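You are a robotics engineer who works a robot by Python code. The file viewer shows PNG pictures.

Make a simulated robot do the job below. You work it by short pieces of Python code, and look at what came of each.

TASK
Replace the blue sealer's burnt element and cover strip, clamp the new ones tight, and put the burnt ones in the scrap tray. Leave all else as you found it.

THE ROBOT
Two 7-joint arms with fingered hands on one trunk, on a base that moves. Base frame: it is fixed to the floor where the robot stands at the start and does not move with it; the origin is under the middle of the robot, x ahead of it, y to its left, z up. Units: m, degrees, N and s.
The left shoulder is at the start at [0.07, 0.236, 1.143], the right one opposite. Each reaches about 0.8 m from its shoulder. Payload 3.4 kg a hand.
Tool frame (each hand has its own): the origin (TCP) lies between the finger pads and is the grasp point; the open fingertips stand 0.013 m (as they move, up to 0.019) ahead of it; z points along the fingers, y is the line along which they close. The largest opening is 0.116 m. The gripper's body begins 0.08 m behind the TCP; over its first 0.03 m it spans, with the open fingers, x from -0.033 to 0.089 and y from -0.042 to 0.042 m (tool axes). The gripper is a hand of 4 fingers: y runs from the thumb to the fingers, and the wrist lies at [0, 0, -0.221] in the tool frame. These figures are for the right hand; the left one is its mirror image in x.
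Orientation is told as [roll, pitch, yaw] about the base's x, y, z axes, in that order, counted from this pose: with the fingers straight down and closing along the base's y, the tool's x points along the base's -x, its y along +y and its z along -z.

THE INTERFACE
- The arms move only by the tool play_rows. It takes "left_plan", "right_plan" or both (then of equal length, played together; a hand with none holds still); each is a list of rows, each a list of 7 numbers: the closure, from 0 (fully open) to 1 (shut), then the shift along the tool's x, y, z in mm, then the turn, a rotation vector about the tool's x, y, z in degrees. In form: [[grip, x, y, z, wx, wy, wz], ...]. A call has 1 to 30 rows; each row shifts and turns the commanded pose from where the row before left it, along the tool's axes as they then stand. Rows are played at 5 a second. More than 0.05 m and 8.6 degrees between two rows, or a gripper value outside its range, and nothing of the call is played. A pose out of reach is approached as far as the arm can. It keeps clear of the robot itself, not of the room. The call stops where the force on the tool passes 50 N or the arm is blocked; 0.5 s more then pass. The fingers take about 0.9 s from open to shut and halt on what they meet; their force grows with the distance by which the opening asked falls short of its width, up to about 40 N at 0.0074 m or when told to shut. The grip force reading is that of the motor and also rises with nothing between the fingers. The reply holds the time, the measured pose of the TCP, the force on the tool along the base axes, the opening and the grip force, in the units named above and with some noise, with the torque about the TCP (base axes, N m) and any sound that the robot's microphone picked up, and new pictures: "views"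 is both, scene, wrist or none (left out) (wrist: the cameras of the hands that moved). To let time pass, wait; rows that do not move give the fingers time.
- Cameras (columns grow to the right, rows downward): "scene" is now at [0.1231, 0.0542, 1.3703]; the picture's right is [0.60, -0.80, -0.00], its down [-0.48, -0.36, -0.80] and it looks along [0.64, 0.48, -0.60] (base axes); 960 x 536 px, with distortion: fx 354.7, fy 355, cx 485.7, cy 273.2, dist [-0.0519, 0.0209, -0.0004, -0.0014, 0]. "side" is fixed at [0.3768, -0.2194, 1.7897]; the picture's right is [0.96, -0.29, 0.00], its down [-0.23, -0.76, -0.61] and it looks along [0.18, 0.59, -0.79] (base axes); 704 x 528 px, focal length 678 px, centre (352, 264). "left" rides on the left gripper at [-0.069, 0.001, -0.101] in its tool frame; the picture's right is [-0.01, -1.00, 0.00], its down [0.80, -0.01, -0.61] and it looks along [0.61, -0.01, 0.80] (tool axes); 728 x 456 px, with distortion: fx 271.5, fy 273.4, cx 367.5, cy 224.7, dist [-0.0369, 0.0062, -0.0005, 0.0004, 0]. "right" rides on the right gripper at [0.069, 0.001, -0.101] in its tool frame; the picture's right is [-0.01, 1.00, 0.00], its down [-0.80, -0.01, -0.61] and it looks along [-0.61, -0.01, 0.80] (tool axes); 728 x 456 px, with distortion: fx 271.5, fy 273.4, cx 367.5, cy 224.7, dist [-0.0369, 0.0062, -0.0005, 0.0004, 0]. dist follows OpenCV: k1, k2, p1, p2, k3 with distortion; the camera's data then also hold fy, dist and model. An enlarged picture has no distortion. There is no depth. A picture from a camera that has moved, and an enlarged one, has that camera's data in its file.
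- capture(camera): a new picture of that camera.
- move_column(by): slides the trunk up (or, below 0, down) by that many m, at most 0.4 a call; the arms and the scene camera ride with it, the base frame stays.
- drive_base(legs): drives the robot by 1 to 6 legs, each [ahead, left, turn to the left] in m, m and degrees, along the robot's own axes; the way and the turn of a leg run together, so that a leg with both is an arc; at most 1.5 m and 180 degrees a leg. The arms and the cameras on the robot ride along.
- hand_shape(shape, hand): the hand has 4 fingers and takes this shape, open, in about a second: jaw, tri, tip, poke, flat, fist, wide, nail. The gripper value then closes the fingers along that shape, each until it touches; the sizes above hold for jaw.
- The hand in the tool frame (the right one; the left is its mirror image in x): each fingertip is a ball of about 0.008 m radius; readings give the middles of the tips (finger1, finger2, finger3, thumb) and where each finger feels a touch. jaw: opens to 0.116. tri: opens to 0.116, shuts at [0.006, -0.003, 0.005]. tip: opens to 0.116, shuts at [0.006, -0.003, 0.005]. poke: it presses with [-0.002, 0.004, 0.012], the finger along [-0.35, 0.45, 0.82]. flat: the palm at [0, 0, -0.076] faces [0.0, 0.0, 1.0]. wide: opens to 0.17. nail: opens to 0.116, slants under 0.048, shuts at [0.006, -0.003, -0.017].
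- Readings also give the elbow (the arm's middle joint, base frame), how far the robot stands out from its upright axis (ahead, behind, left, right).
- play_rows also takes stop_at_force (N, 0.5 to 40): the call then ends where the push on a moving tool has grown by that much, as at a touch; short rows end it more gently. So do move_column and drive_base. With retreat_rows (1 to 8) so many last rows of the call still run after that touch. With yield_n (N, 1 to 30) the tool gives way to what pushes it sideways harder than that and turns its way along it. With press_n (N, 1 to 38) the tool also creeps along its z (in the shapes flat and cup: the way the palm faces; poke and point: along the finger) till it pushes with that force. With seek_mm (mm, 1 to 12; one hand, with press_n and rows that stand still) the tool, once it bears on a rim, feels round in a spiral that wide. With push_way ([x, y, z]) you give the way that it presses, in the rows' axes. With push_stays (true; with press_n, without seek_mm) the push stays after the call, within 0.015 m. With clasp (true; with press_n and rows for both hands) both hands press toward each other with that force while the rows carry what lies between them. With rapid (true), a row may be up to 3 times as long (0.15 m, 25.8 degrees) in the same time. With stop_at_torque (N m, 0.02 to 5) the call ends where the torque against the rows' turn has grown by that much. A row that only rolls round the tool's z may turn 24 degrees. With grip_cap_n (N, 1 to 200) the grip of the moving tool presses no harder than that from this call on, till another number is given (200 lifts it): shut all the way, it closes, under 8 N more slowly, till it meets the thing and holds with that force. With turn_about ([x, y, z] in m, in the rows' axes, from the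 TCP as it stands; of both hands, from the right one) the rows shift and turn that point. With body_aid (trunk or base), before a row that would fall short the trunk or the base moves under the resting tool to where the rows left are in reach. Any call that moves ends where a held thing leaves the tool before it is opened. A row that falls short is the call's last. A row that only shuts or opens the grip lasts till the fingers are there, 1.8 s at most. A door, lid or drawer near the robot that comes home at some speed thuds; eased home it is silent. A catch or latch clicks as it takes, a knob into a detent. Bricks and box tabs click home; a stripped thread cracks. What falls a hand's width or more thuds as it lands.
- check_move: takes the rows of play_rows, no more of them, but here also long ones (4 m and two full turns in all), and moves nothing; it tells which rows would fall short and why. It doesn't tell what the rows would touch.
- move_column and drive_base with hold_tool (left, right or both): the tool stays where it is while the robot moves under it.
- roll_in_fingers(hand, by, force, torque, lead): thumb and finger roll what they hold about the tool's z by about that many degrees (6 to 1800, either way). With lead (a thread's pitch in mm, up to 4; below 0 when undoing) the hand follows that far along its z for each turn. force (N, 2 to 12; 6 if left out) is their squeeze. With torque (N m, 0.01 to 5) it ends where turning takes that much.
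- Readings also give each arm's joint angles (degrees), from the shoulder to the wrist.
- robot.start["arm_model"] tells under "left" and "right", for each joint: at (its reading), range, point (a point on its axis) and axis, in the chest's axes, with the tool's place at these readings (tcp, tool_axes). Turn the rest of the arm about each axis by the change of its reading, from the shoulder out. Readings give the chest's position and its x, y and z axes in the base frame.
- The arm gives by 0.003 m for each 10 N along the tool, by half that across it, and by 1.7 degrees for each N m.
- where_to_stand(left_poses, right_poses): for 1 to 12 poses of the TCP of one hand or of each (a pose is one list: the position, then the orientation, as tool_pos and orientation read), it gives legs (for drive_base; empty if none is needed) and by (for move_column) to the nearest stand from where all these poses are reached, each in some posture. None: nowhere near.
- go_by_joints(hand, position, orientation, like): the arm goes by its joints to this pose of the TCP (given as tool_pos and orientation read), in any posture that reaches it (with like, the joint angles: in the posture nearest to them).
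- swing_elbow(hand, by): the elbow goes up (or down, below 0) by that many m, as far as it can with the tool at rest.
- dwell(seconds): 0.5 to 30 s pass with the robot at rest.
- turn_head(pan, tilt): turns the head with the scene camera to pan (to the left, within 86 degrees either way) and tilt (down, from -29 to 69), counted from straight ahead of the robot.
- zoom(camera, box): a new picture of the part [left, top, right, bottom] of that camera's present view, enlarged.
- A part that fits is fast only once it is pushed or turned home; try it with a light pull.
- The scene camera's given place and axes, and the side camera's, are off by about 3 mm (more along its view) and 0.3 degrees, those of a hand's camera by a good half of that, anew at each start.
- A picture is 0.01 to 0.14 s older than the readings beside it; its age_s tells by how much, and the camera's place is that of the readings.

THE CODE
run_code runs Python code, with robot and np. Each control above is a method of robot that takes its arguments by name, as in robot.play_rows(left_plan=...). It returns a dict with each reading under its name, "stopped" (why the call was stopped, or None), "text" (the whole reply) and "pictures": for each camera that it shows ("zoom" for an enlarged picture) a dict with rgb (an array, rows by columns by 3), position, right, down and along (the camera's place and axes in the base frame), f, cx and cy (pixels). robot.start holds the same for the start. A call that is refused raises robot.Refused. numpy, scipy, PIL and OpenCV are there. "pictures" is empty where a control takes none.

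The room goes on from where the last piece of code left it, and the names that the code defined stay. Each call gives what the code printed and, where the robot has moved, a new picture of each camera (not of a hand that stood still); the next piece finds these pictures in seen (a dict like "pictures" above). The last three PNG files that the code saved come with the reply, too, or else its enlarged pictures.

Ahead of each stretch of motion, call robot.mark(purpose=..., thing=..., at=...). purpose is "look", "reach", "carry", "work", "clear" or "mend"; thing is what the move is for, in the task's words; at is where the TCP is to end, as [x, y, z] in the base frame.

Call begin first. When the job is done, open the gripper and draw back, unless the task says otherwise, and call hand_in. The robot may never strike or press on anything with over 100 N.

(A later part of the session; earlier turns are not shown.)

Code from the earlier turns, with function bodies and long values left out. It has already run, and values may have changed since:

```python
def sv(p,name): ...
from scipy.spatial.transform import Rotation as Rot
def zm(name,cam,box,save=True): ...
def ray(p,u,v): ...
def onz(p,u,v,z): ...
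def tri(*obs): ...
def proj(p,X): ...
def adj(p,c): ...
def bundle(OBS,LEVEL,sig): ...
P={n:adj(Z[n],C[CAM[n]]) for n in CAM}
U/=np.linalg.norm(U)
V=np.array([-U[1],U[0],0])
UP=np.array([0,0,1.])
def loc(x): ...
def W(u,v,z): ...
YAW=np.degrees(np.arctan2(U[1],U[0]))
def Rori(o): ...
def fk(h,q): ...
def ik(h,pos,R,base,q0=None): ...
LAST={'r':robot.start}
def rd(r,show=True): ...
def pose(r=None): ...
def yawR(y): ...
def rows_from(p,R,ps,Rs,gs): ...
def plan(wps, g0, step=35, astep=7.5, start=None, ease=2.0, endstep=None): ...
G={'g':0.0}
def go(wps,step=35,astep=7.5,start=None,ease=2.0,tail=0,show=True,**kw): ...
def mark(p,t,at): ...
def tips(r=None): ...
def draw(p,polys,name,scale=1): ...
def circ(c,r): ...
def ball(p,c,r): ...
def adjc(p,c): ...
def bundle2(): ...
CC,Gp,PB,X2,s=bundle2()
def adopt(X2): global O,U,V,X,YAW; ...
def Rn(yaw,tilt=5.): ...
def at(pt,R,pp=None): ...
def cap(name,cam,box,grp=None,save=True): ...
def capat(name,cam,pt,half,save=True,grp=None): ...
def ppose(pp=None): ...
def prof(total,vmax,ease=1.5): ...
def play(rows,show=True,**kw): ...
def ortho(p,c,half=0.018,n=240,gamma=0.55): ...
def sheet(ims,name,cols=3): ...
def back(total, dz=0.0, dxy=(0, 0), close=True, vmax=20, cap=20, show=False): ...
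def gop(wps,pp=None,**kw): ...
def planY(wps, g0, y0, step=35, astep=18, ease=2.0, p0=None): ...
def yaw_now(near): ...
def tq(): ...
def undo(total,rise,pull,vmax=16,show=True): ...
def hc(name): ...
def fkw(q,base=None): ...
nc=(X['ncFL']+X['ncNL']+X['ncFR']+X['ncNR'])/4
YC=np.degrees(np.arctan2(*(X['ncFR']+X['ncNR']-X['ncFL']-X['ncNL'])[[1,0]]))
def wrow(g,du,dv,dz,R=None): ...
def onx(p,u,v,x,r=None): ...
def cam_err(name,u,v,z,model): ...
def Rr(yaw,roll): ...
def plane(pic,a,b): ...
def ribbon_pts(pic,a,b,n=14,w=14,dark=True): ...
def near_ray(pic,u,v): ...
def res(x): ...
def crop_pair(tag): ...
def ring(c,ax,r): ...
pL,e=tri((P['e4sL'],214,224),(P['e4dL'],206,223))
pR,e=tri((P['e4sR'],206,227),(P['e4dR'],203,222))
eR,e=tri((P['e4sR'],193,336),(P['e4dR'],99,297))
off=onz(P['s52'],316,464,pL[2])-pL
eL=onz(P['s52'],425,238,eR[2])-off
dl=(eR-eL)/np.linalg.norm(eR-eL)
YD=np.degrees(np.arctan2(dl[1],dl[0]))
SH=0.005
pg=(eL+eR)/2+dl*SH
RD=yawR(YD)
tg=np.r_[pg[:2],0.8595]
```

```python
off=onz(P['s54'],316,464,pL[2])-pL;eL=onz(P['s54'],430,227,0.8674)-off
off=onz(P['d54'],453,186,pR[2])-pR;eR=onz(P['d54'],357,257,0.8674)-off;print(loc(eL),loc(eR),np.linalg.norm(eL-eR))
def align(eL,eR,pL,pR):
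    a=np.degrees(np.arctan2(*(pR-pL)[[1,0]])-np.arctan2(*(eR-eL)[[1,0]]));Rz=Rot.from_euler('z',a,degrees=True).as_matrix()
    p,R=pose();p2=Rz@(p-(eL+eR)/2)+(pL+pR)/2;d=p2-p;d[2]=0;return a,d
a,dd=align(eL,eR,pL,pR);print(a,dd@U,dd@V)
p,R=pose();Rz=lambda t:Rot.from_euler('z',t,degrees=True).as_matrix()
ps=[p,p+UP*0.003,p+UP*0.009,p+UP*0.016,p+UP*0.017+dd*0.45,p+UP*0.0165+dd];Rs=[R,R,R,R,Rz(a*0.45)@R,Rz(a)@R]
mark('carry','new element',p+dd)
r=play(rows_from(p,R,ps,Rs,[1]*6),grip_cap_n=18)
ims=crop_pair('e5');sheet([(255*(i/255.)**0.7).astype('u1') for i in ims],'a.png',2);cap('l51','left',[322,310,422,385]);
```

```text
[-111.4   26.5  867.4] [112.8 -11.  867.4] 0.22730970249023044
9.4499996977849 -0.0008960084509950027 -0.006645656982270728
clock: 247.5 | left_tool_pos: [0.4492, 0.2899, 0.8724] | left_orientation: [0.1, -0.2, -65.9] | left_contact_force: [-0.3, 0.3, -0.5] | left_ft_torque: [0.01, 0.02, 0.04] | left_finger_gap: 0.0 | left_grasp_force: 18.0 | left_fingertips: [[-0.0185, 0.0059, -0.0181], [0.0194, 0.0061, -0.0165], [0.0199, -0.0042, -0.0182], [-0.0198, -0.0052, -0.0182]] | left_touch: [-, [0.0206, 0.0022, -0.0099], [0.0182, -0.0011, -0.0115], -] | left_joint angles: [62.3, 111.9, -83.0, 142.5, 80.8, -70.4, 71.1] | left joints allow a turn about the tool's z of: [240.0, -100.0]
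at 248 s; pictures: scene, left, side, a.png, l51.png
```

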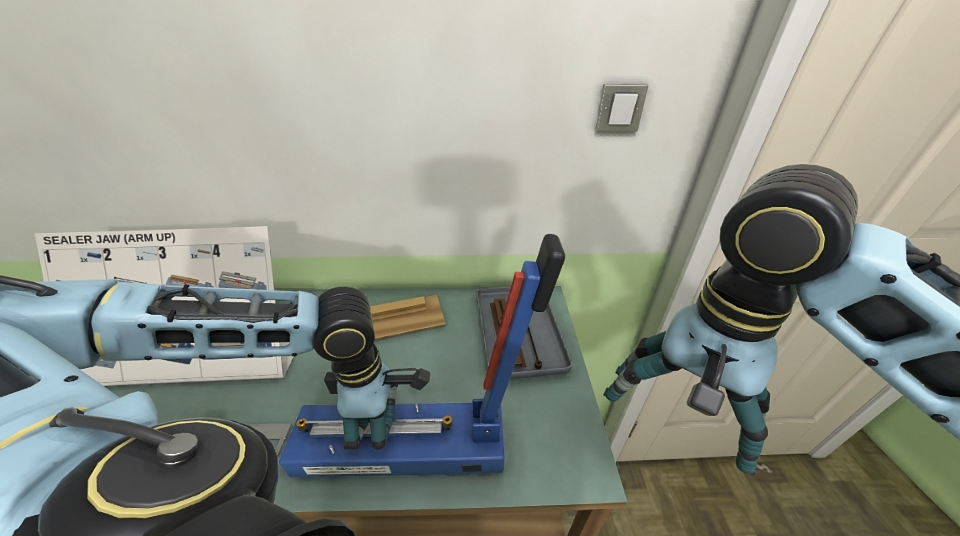

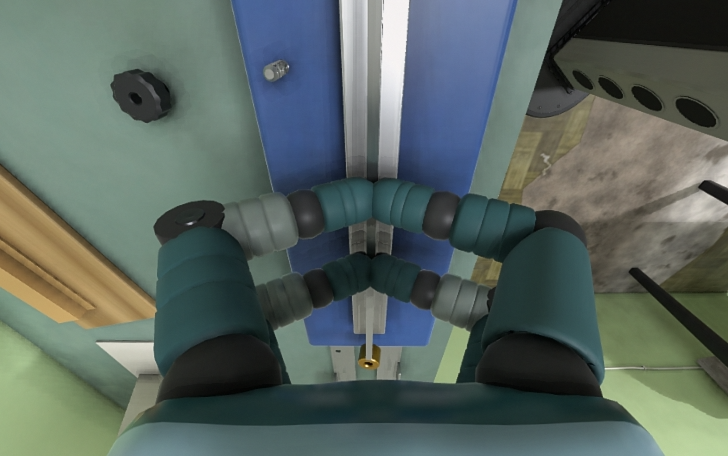

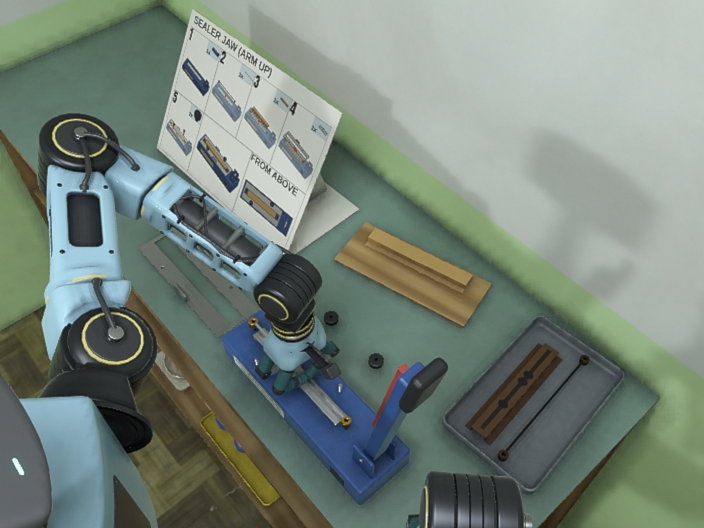

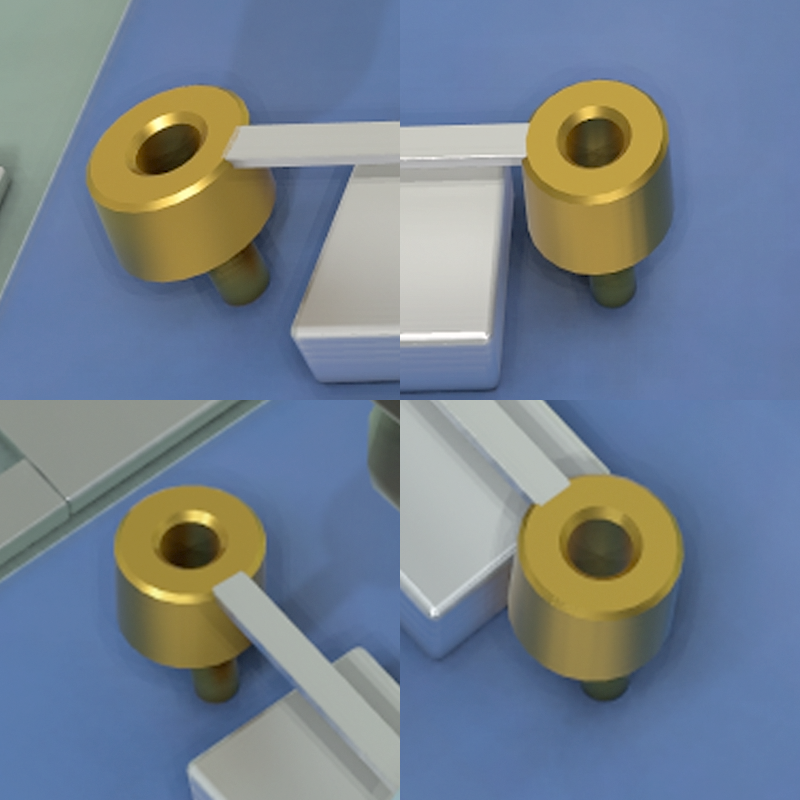

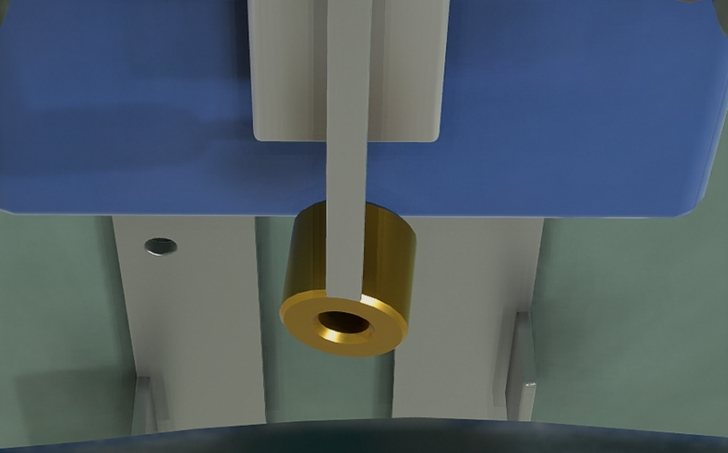

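```python
eL=tri((P['e5sL'],167,146),(P['e5dL'],190,141))
eR=tri((P['e5sR'],196,140),(P['e5dR'],201,143))
print(eL,eR)
print(pL,pR)
```

```text
(array([0.4009, 0.3975, 0.881 ]), [np.float64(0.1), np.float64(0.1)]) (array([0.4942, 0.1905, 0.8833]), [np.float64(0.3), np.float64(0.3)])
[0.4008 0.3969 0.8669] [0.4943 0.1906 0.8669]
at 248 s; pictures: none, as the robot has not moved
```

```python
eL_,eR_=eL[0],eR[0]
print(loc(eL_),loc(eR_),loc(pL),loc(pR))
a,d=align(eL_,eR_,pL,pR);print(a,d*1000,(d@U*1000,d@V*1000))
print(loc(pose()[0]),LAST['r']['left_orientation'])
print(LAST['r']['text'])
```

```text
[-113.9    0.7  881. ] [113.1   0.1 883.3] [-113.4    0.4  866.9] [113.1   0.2 866.9]
0.11138263577028593 [ 0.0157 -0.2417  0.    ] (np.float64(0.22660608398364765), np.float64(-0.08555063056334787))
[  4.    0.2 872.4] [0.1, -0.2, -65.9]
clock: 247.5
left_tool_pos: [0.4492, 0.2899, 0.8724]
left_orientation: [0.1, -0.2, -65.9]
left_contact_force: [-0.3, 0.3, -0.5]
left_ft_torque: [0.01, 0.02, 0.04]
left_finger_gap: 0.0
left_grasp_force: 18.0
left_shape: nail
left_fingertips: [[-0.0185, 0.0059, -0.0181], [0.0194, 0.0061, -0.0165], [0.0199, -0.0042, -0.0182], [-0.0198, -0.0052, -0.0182]]
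left_touch: [-, [0.0206, 0.0022, -0.0099], [0.0182, -0.0011, -0.0115], -]
left_joint angles: [62.3, 111.9, -83.0, 142.5, 80.8, -70.4, 71.1]
left_elbow: [0.2278, 0.481, 1.2004]
right_tool_pos: [0.5096, -0.0886, 1.0559]
right_orientation: [-0.1, 0.0, -14.0]
right_contact_force: [0.3, 0.0, 0.8]
right_ft_torque: [0.0, -0.03, -0.02]
right_finger_gap: 0.1157
right_grasp_force: 0.0
right_shape: jaw
right_fingertips: [[0.0193, 0.0658, 0.0048], [-0.0201, 0.0661, 0.0044], [-0.0193, -0.0659, 0.0049], [0.0189, -0.0658, 0.0048]]
right_joint angles: [84.9, 8.6, -63.9, 93.1, 85.9, -115.5, -7.5]
right_elbow: [0.3797, -0.3333, 1.1507]
left joints allow a turn about the tool's z of: [240.0, -100.0]
trunk travel left (down, up): [-0.667, 0.273]
robot x, y, heading: [0.1034, -0.0086, -14.1]
stands out: [0.451, 0.263, 0.567, 0.314]
chest position: [0.1079, -0.0067, 1.1617]
chest axes: [[0.9704, -0.2413, -0.0019], [0.2413, 0.9704, -0.0015], [0.0022, 0.001, 1.0]]
head pan, tilt: [36.8, 36.4]
at 248 s; pictures: none, as the robot has not moved
```

```python
mark('carry','new element',W(4.2,0.8,857.5))
rows=[wrow(1,0.2,0.5,-1.2),wrow(1,0,0.1,-2.5),wrow(1,0,0,-3),wrow(1,0,0,-3),wrow(1,0,0,-3),wrow(1,0,0,-2)]
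r=play(rows)
print(loc(pose()[0]))
ims=crop_pair('e6')
from PIL import Image
Image.fromarray(np.vstack([np.hstack(ims[:2]),np.hstack(ims[2:])])).save('e6.png')
```

```text
clock: 249.2 | left_tool_pos: [0.4507, 0.2902, 0.8585] | left_orientation: [0.1, -0.2, -65.7] | left_contact_force: [-1.1, -0.8, 2.0] | left_ft_torque: [0.14, 0.09, -0.01] | left_finger_gap: 0.0 | left_grasp_force: 18.2 | left_fingertips: [[-0.0188, 0.0066, -0.0174], [0.0194, 0.0061, -0.0165], [0.0199, -0.0042, -0.0182], [-0.0198, -0.0052, -0.0182]] | left_touch: [-, [0.0203, 0.0022, -0.0104], [0.0188, -0.0006, -0.0111], -] | left_joint angles: [60.7, 110.3, -84.6, 141.3, 78.1, -68.4, 72.1] | left joints allow a turn about the tool's z of: [240.0, -100.0]
[  4.4   1.7 858.5]
at 249 s; pictures: scene, left, side, e6.png
```

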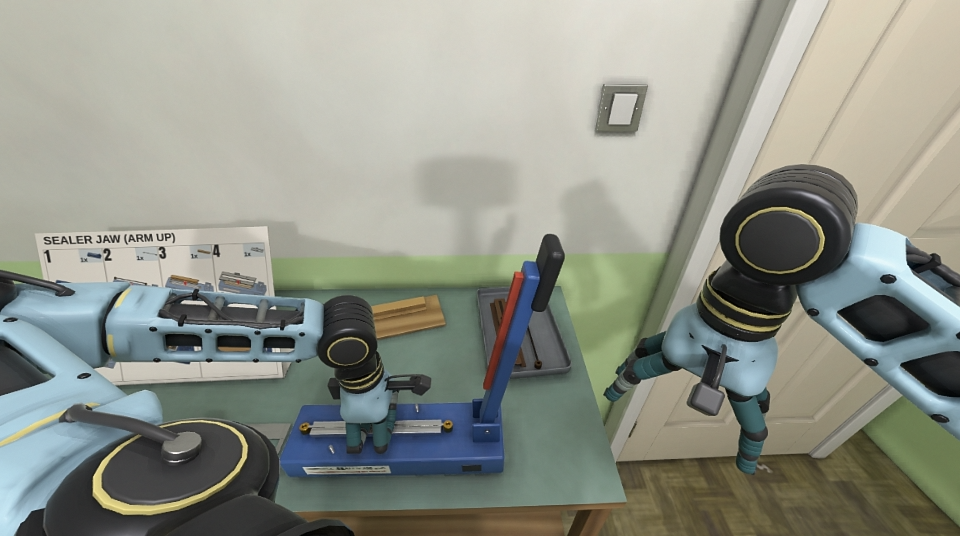

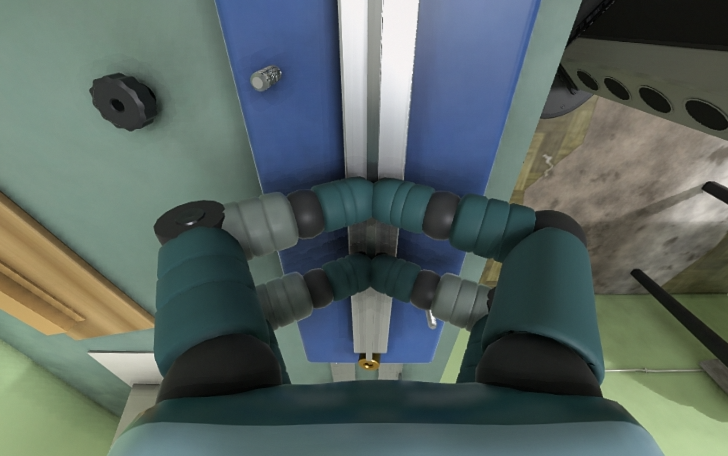

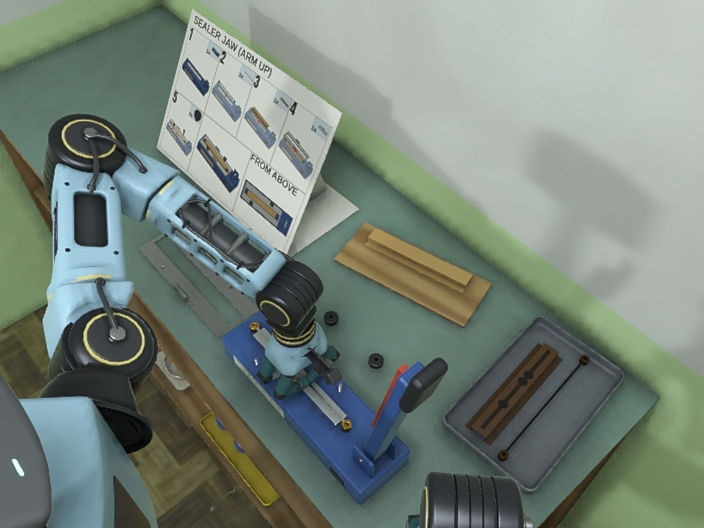

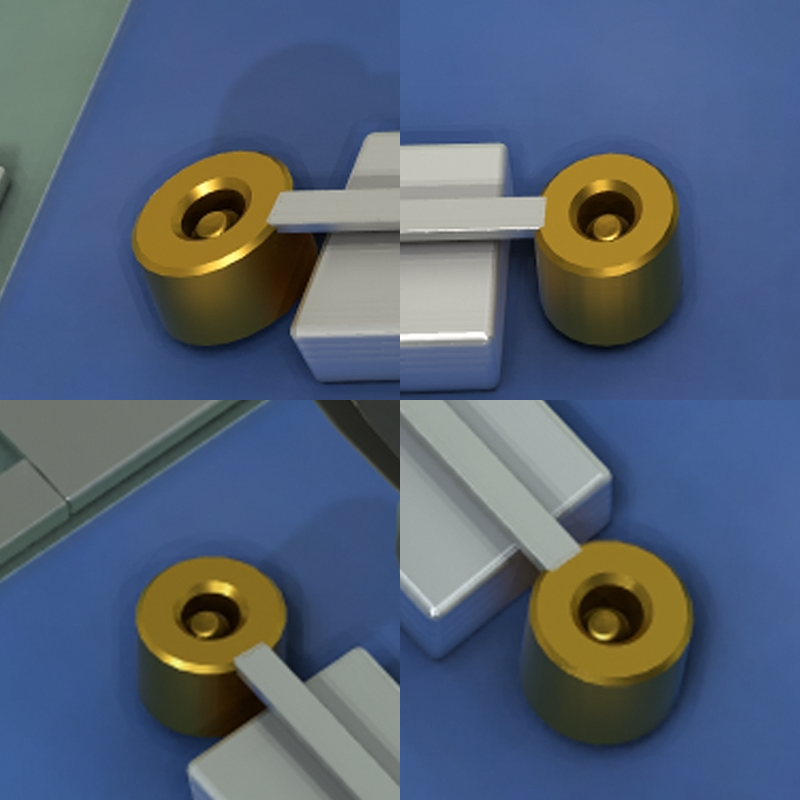

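```python
print(nc,loc(nc) if np.size(nc)==3 else '',YC)
p,R=pose()
tgt=W(-66,331.7,823.4);RC=yawR(YC)
rows=rows_from(p,R,[p+UP*0.05,tgt+UP*0.075,tgt],[R,RC,RC],[0.9,0.9,0.9])
print(robot.check_move(left_plan=rows)['text'])
```

```text
[0.7221 0.4907 0.8215] [-66.  331.7 821.5] -49.743629795104965
every row is in reach
left fingertips at the last pose, as now bent (base frame): [[0.739, 0.479, 0.84], [0.714, 0.508, 0.84], [0.706, 0.501, 0.841], [0.73, 0.472, 0.841]]
at 249 s; pictures: scene, side
```

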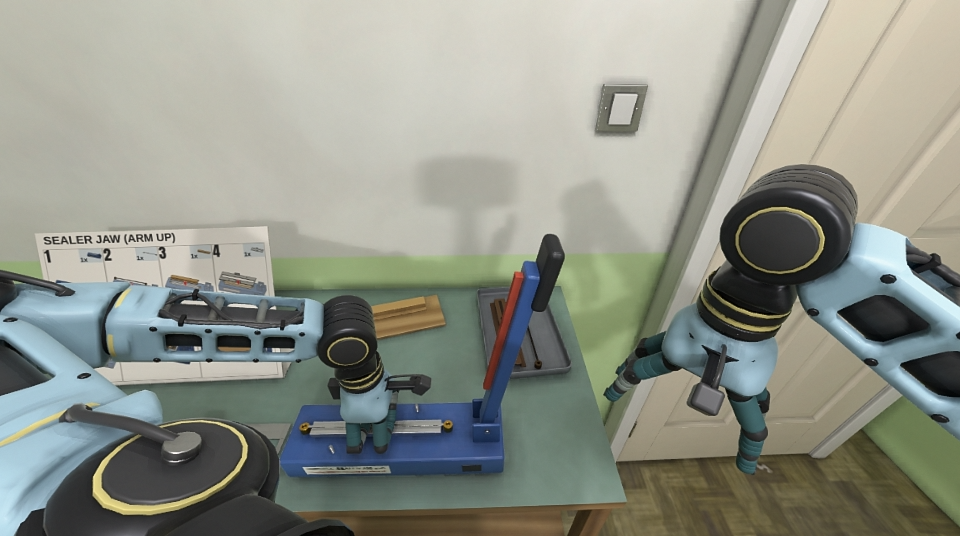

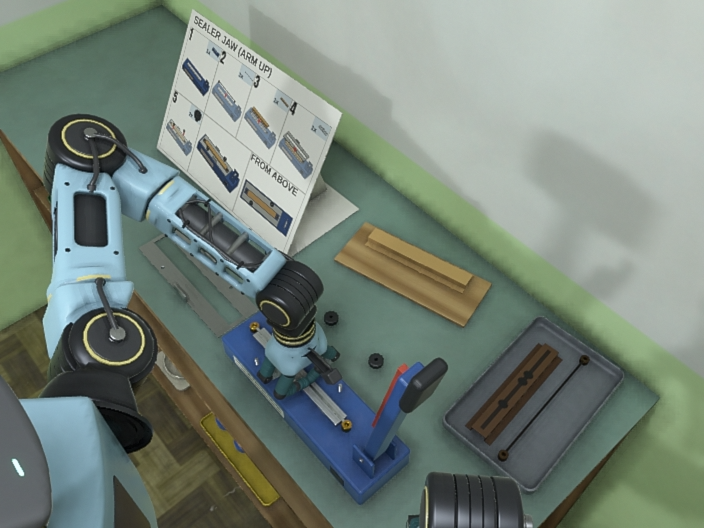

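```python
mark('clear','new element',W(4,2,905))
r=play([[0.93,0,0,0,0,0,0],wrow(0.93,0,0,3),wrow(0.92,0,0,7)])
p,R=pose()
mark('reach','new cover strip',tgt+UP*0.062)
r=go([(p+UP*0.045,R,0.8),(W(-40,200,915),yawR(YC-6),0.6),(tgt+UP*0.062,RC,0.5)],step=38)
print(loc(pose()[0]))
ims=crop_pair('e7')
Image.fromarray(np.vstack([np.hstack(ims[:2]),np.hstack(ims[2:])])).save('e7.png')
```

```text
clock: 251.0 | left_tool_pos: [0.4495, 0.2895, 0.8664] | left_orientation: [0.0, -0.3, -65.8] | left_contact_force: [0.4, -0.5, 0.4] | left_ft_torque: [0.01, 0.01, 0.02] | left_finger_gap: 0.0092 | left_grasp_force: 0.0 | left_fingertips: [[-0.0185, 0.0125, -0.0169], [0.0189, 0.0121, -0.017], [0.0194, -0.0132, -0.0173], [-0.0194, -0.013, -0.0169]] | left_joint angles: [61.4, 111.4, -83.4, 142.1, 79.8, -69.4, 71.4] | left joints allow a turn about the tool's z of: [240.0, -100.0]
clock: 254.3 | left_tool_pos: [0.7236, 0.4899, 0.8863] | left_orientation: [0.1, 0.1, -49.6] | left_contact_force: [0.4, -0.3, 0.4] | left_ft_torque: [-0.02, 0.01, -0.04] | left_finger_gap: 0.0578 | left_grasp_force: 0.0 | left_fingertips: [[-0.0187, 0.0355, -0.0069], [0.0188, 0.0359, -0.0078], [0.02, -0.0364, -0.0069], [-0.0188, -0.0364, -0.0079]] | left_joint angles: [73.9, 60.8, -68.2, 33.7, 79.2, -87.6, 26.0] | left joints allow a turn about the tool's z of: [190.0, -140.0]
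[-64.7 332.7 886.3]
at 254 s; pictures: scene, left, side, e7.png
```

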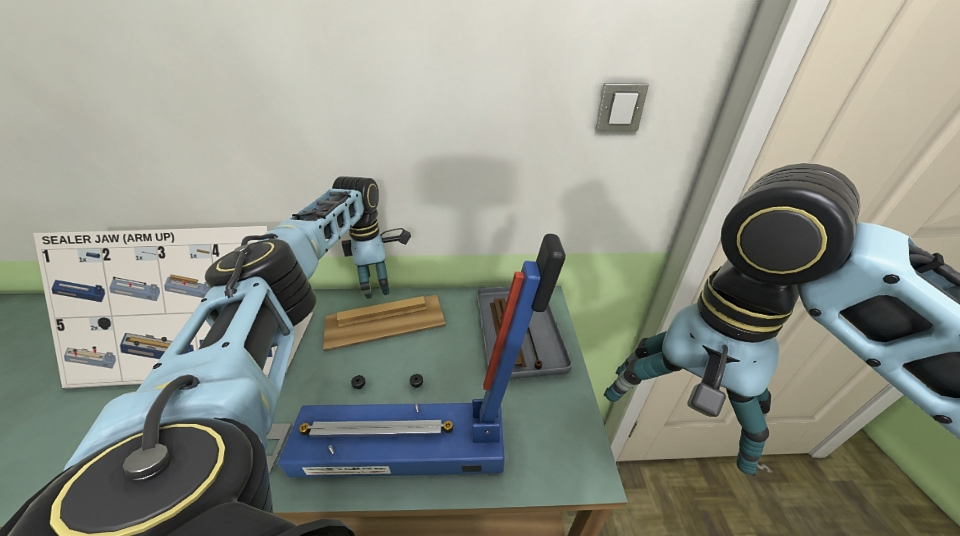

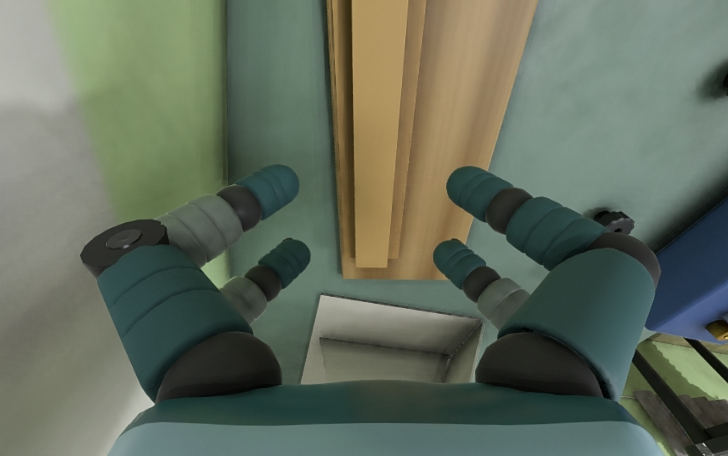

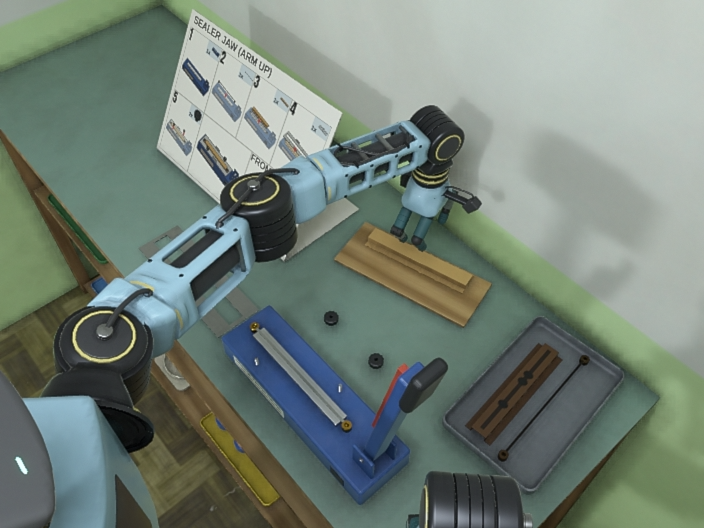

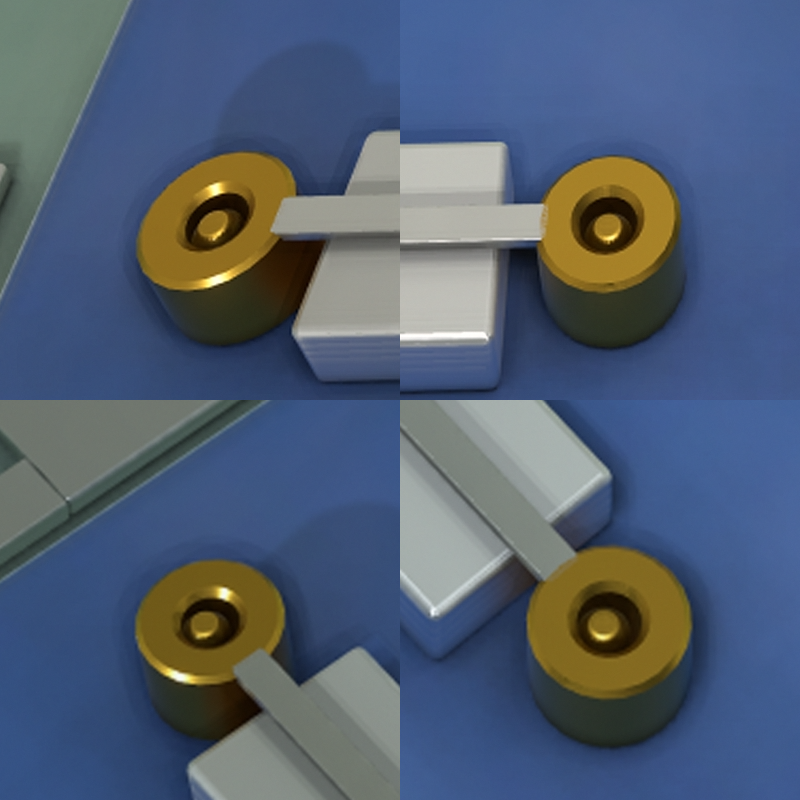

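```python
pl=adjc(seen['left'],CC['left'])
for uv in [(229,50),(230,150)]:
    x=onz(pl,*uv,0.7995);print(loc(x),(x-pose()[0])@pose()[1]*1000)
def hat(c,yaw,top):
    a=np.array([np.cos(np.radians(yaw)),np.sin(np.radians(yaw)),0]);b=np.cross(UP,a);c=np.array([c[0],c[1],0.])
    Q=lambda l,w,z:[c+a*l*s/1000+b*w*t/1000+UP*z/1000 for s,t in((1,1),(1,-1),(-1,-1),(-1,1),(1,1))]
    return [(Q(101.5,13.3,top),'red'),(Q(101.5,23.7,top-12.5),'cyan')]
capat('c1s','scene',nc,70,save=False);capat('c1d','side',nc,80,save=False);cap('c1h','left',[218,0,518,300],save=False)
for n in('c1s','c1d','c1h'): draw(P[n],hat(nc,YC,821.5),n+'.png')
```

```text
[-36.1 430.6 799.5] [-54.5497  86.0847  86.8553]
[-100.2  430.3  799.5] [  7.0706 103.4358  86.9931]
at 254 s; pictures: c1s.png, c1d.png, c1h.png
```

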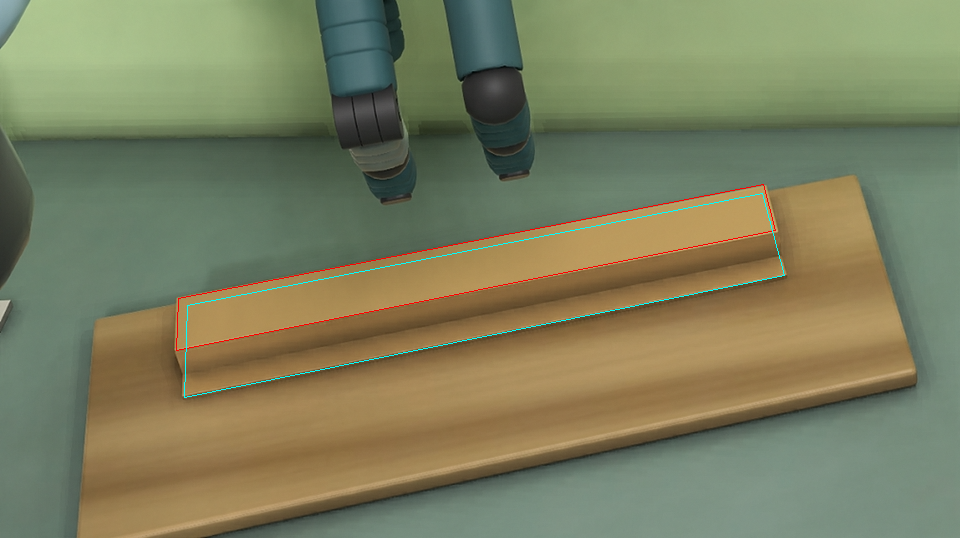

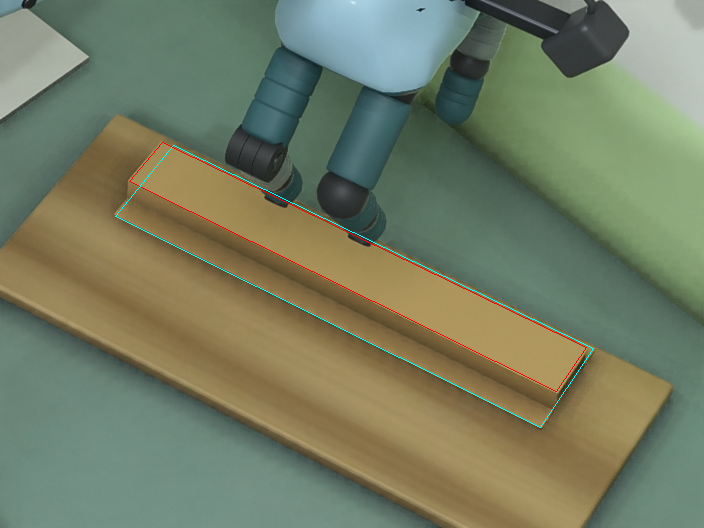

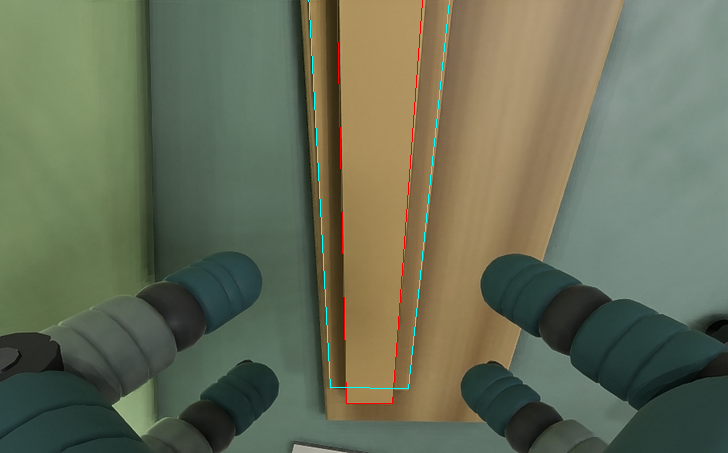

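```python
mark('reach','new cover strip',tgt)
r=rd(robot.hand_shape(shape='tip',hand='left'));G['g']=0.
r=go([(tgt+UP*0.025,RC,0.58),(tgt+UP*0.001,RC,0.62)],step=16,tail=1)
print(loc(pose()[0]),[loc(t) for t in tips()])
print((pose()[0]-tgt)@RC*1000)
capat('c2s','scene',nc,50,save=False);capat('c2d','side',nc,60,save=False);cap('c2h','left',[218,60,518,300],save=False)
for n in('c2s','c2d','c2h'): draw(P[n],hat(nc,YC,821.5),n+'.png')
```

```text
clock: 255.2 | left_tool_pos: [0.7232, 0.4904, 0.886] | left_orientation: [0.0, 0.3, -49.6] | left_contact_force: [0.2, 0.1, -0.3] | left_ft_torque: [-0.02, 0.0, -0.02] | left_finger_gap: 0.1153 | left_grasp_force: 0.0 | left_fingertips: [[-0.0184, 0.065, 0.0051], [0.0187, 0.0644, 0.0052], [0.0194, -0.0646, 0.0052], [-0.0188, -0.0659, 0.0044]] | left_joint angles: [73.9, 60.8, -68.3, 33.7, 79.1, -87.6, 26.0]
clock: 257.4 | left_tool_pos: [0.7232, 0.4937, 0.8245] | left_orientation: [0.2, -0.3, -49.5] | left_contact_force: [0.0, -0.3, 1.4] | left_ft_torque: [0.0, -0.01, -0.01] | left_finger_gap: 0.0437 | left_grasp_force: 0.0 | left_fingertips: [[-0.0184, 0.0299, 0.0042], [0.0188, 0.0305, 0.0053], [0.019, -0.0299, 0.0048], [-0.0193, -0.0303, 0.0048]] | left_joint angles: [68.1, 54.3, -66.5, 22.1, 80.4, -79.9, 20.4] | left joints allow a turn about the tool's z of: [190.0, -160.0]
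[-68.3 333.9 824.5] [array([-58.9, 367.8, 820.5]), array([-94.8, 358.1, 819.2]), array([-78.3, 300. , 819.5]), array([-41.3, 310.2, 819.7])]
[ 1.6118  2.7845 -1.1   ]
at 257 s; pictures: scene, left, side, c2s.png, c2d.png, c2h.png
```

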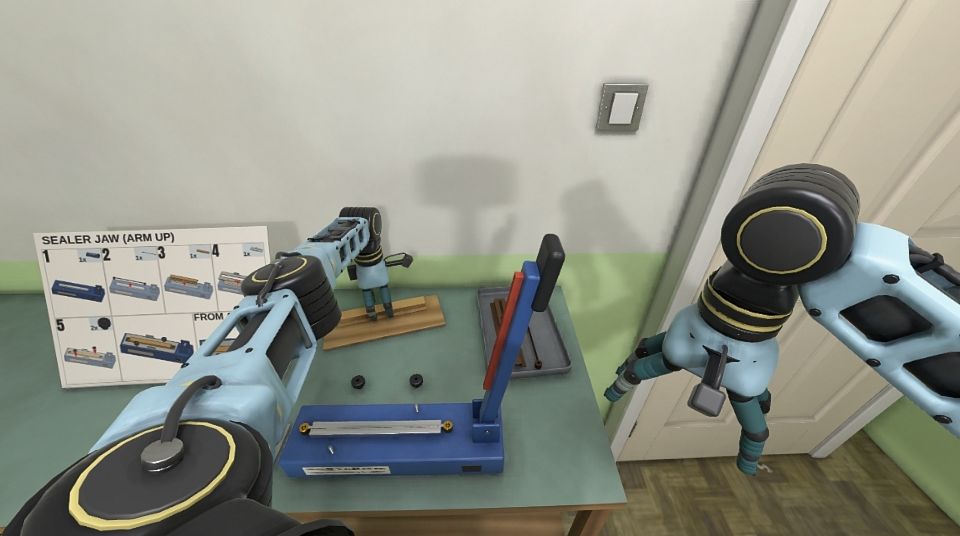

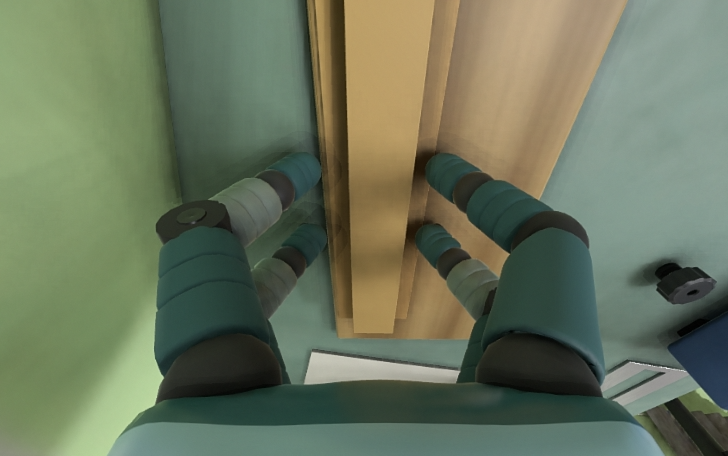

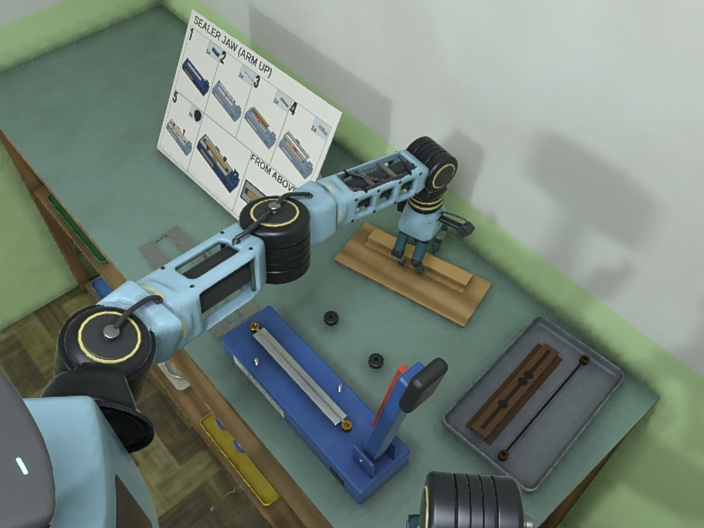

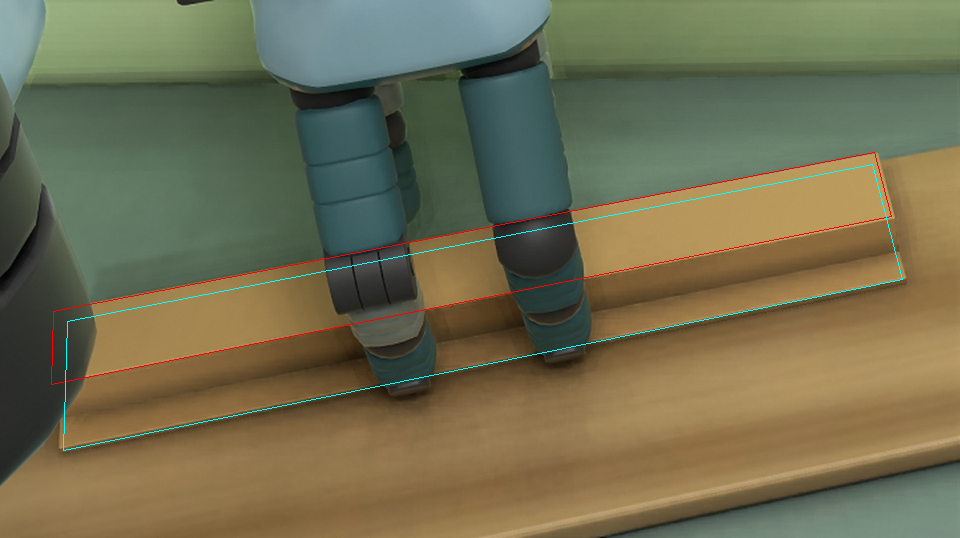

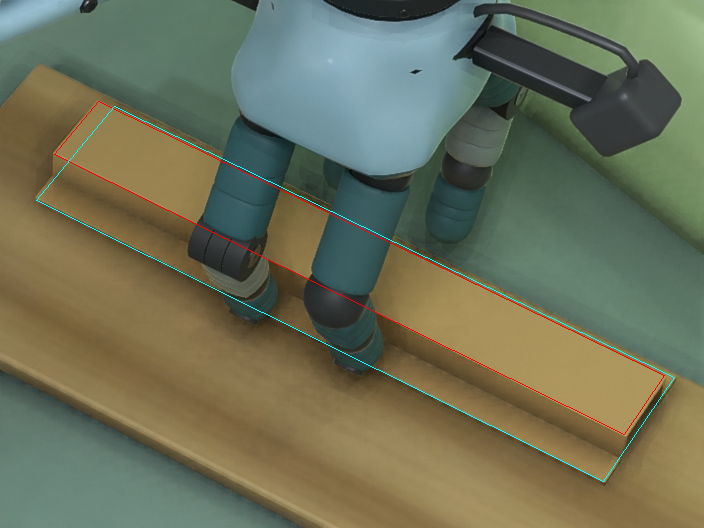

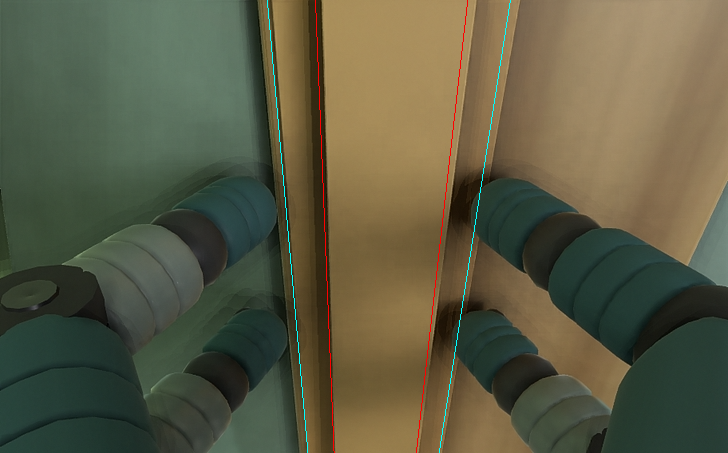

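```python
r=play([[0.66,-1.4,-3.4,0.5,0,0,0],[0.88,0,0,0,0,0,0]],grip_cap_n=14)
print((pose()[0]-tgt)@RC*1000)
pg,Rg=pose()
mark('carry','new cover strip',pg+UP*0.05)
r=play([wrow(0.88,0,0,3),wrow(0.88,0,0,8),wrow(0.88,0,-3,14),wrow(0.88,0,-8,15),wrow(0.88,0,-8,10)])
p,R=pose();print(loc(p))
cc=p-UP*(pg[2]-0.8215)
capat('c3s','scene',cc,70,save=False);capat('c3d','side',cc,80,save=False);cap('c3h','left',[188,0,548,360],save=False)
for n in('c3s','c3d','c3h'): draw(P[n],hat(cc,LAST['r']['left_orientation'][2],cc[2]*1000),n+'.png')
```

```text
clock: 259.3 | left_tool_pos: [0.7188, 0.4881, 0.8252] | left_orientation: [0.2, -0.2, -49.6] | left_contact_force: [0.2, 0.2, 1.1] | left_ft_torque: [0.02, 0.0, -0.03] | left_finger_gap: 0.0238 | left_grasp_force: 13.9 | left_fingertips: [[-0.0189, 0.0191, 0.0041], [0.0192, 0.0189, 0.0043], [0.0195, -0.0182, 0.0047], [-0.019, -0.0193, 0.0038]] | left_touch: [[-0.0191, 0.014, 0.0046], [0.019, 0.0141, 0.0041], [0.0187, -0.014, 0.0049], [-0.019, -0.0139, 0.0041]] | left_joint angles: [65.4, 58.4, -66.0, 30.9, 81.2, -80.1, 24.8] | left joints allow a turn about the tool's z of: [190.0, -140.0]
[ 0.1814 -4.1922 -1.8   ]
clock: 261.6 | left_tool_pos: [0.702, 0.4803, 0.8761] | left_orientation: [0.2, -0.2, -49.6] | left_contact_force: [-0.8, 0.2, 0.2] | left_ft_torque: [-0.01, 0.0, 0.01] | left_finger_gap: 0.0238 | left_grasp_force: 13.8 | left_fingertips: [[-0.0189, 0.0191, 0.0041], [0.0192, 0.0189, 0.0043], [0.0195, -0.0182, 0.0047], [-0.019, -0.0193, 0.0038]] | left_touch: [[-0.0187, 0.0135, 0.0046], [0.0192, 0.0137, 0.0036], [0.0181, -0.0151, 0.0051], [-0.0189, -0.0129, 0.0042]] | left_joint angles: [68.7, 70.4, -70.0, 51.4, 84.7, -85.0, 34.2] | left joints allow a turn about the tool's z of: [200.0, -130.0]
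[-64.9 309.1 876.1]
at 262 s; pictures: scene, left, side, c3s.png, c3d.png, c3h.png
```

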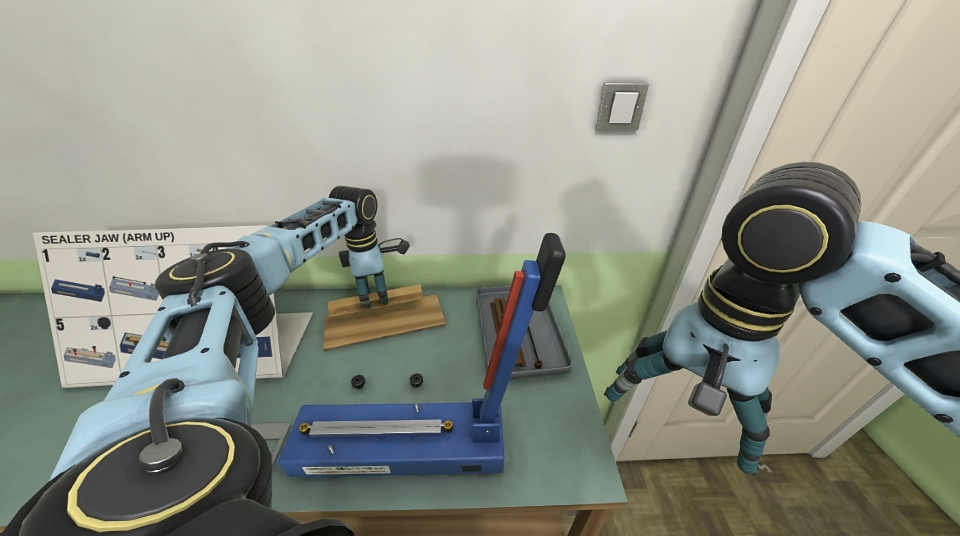

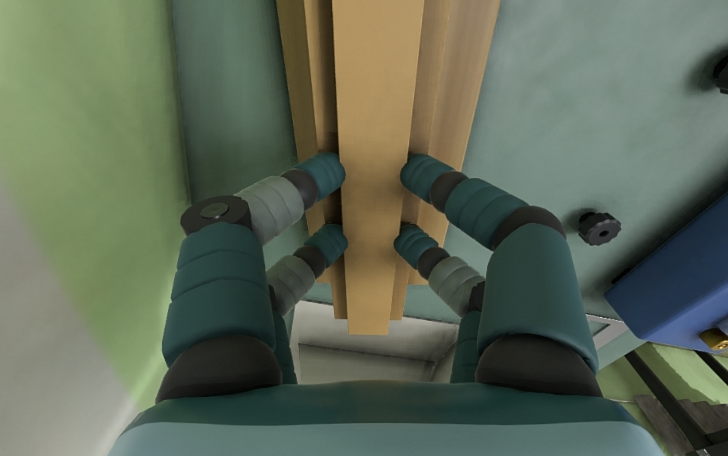

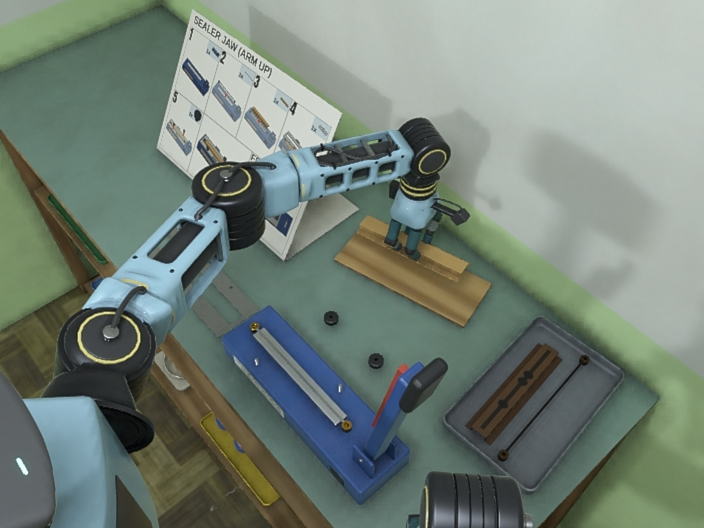

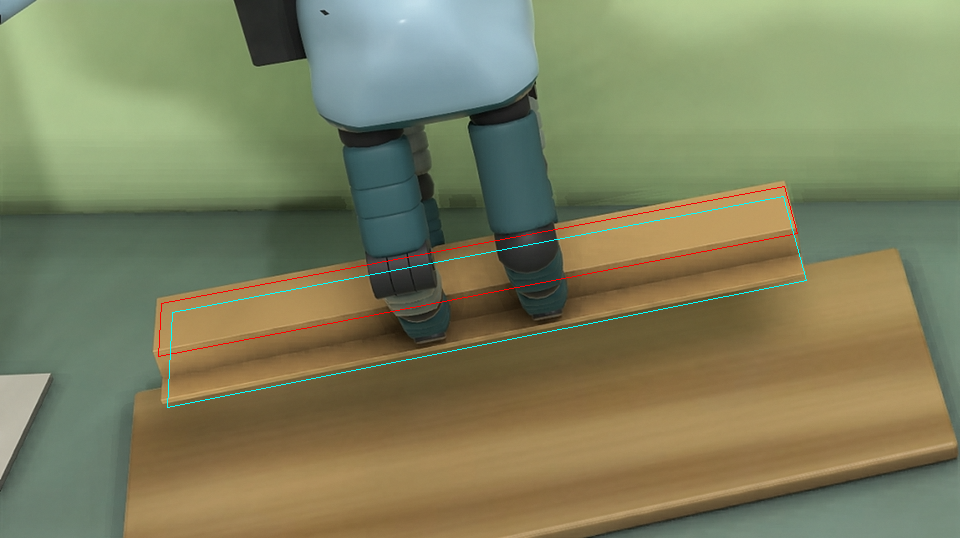

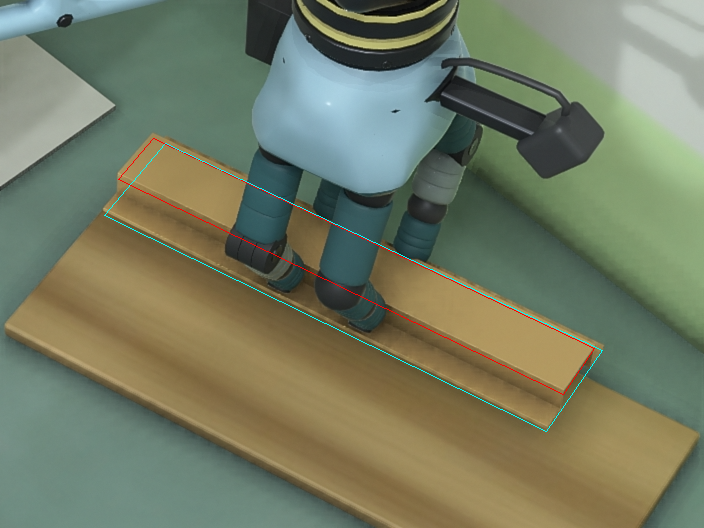

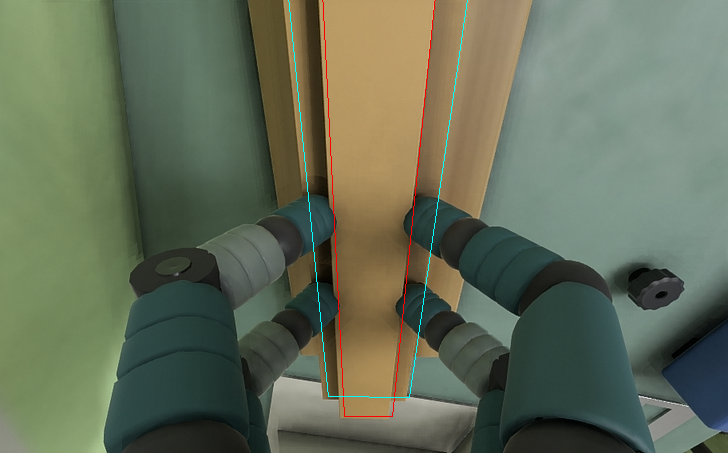

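```python
RY=yawR(YAW)
mark('carry','new cover strip',W(0,-1,873))
r=go([(W(-35,190,912),yawR(YAW+8),0.88),(W(0,5,910),RY,0.88),(W(0.5,-1,889),RY,0.88)],step=36,tail=1)
p,R=pose();print(loc(p))
cc=p-UP*0.0037
capat('c4s','scene',cc,100,save=False);capat('c4d','side',cc,75,save=False);cap('c4h','left',[188,0,548,380],save=False)
for n in('c4s','c4d','c4h'): draw(P[n],hat(cc,LAST['r']['left_orientation'][2],cc[2]*1000),n+'.png')
```

```text
clock: 265.4 | left_tool_pos: [0.4469, 0.2937, 0.8888] | left_orientation: [0.0, 0.2, -65.8] | left_contact_force: [0.0, -0.4, -0.2] | left_ft_torque: [-0.03, 0.01, 0.01] | left_finger_gap: 0.0247 | left_grasp_force: 14.0 | left_fingertips: [[-0.0188, 0.0176, 0.0046], [0.0192, 0.0181, 0.0047], [0.0189, -0.0182, 0.004], [-0.019, -0.0193, 0.0038]] | left_touch: [[-0.0183, 0.013, 0.0043], [0.0187, 0.0127, 0.0042], [0.018, -0.0132, 0.0048], [-0.0191, -0.0143, 0.004]] | left_joint angles: [61.0, 114.6, -78.2, 143.5, 84.8, -72.0, 69.2] | left joints allow a turn about the tool's z of: [240.0, -100.0]
[ -0.4  -0.3 888.8]
at 265 s; pictures: scene, left, side, c4s.png, c4d.png, c4h.png
```

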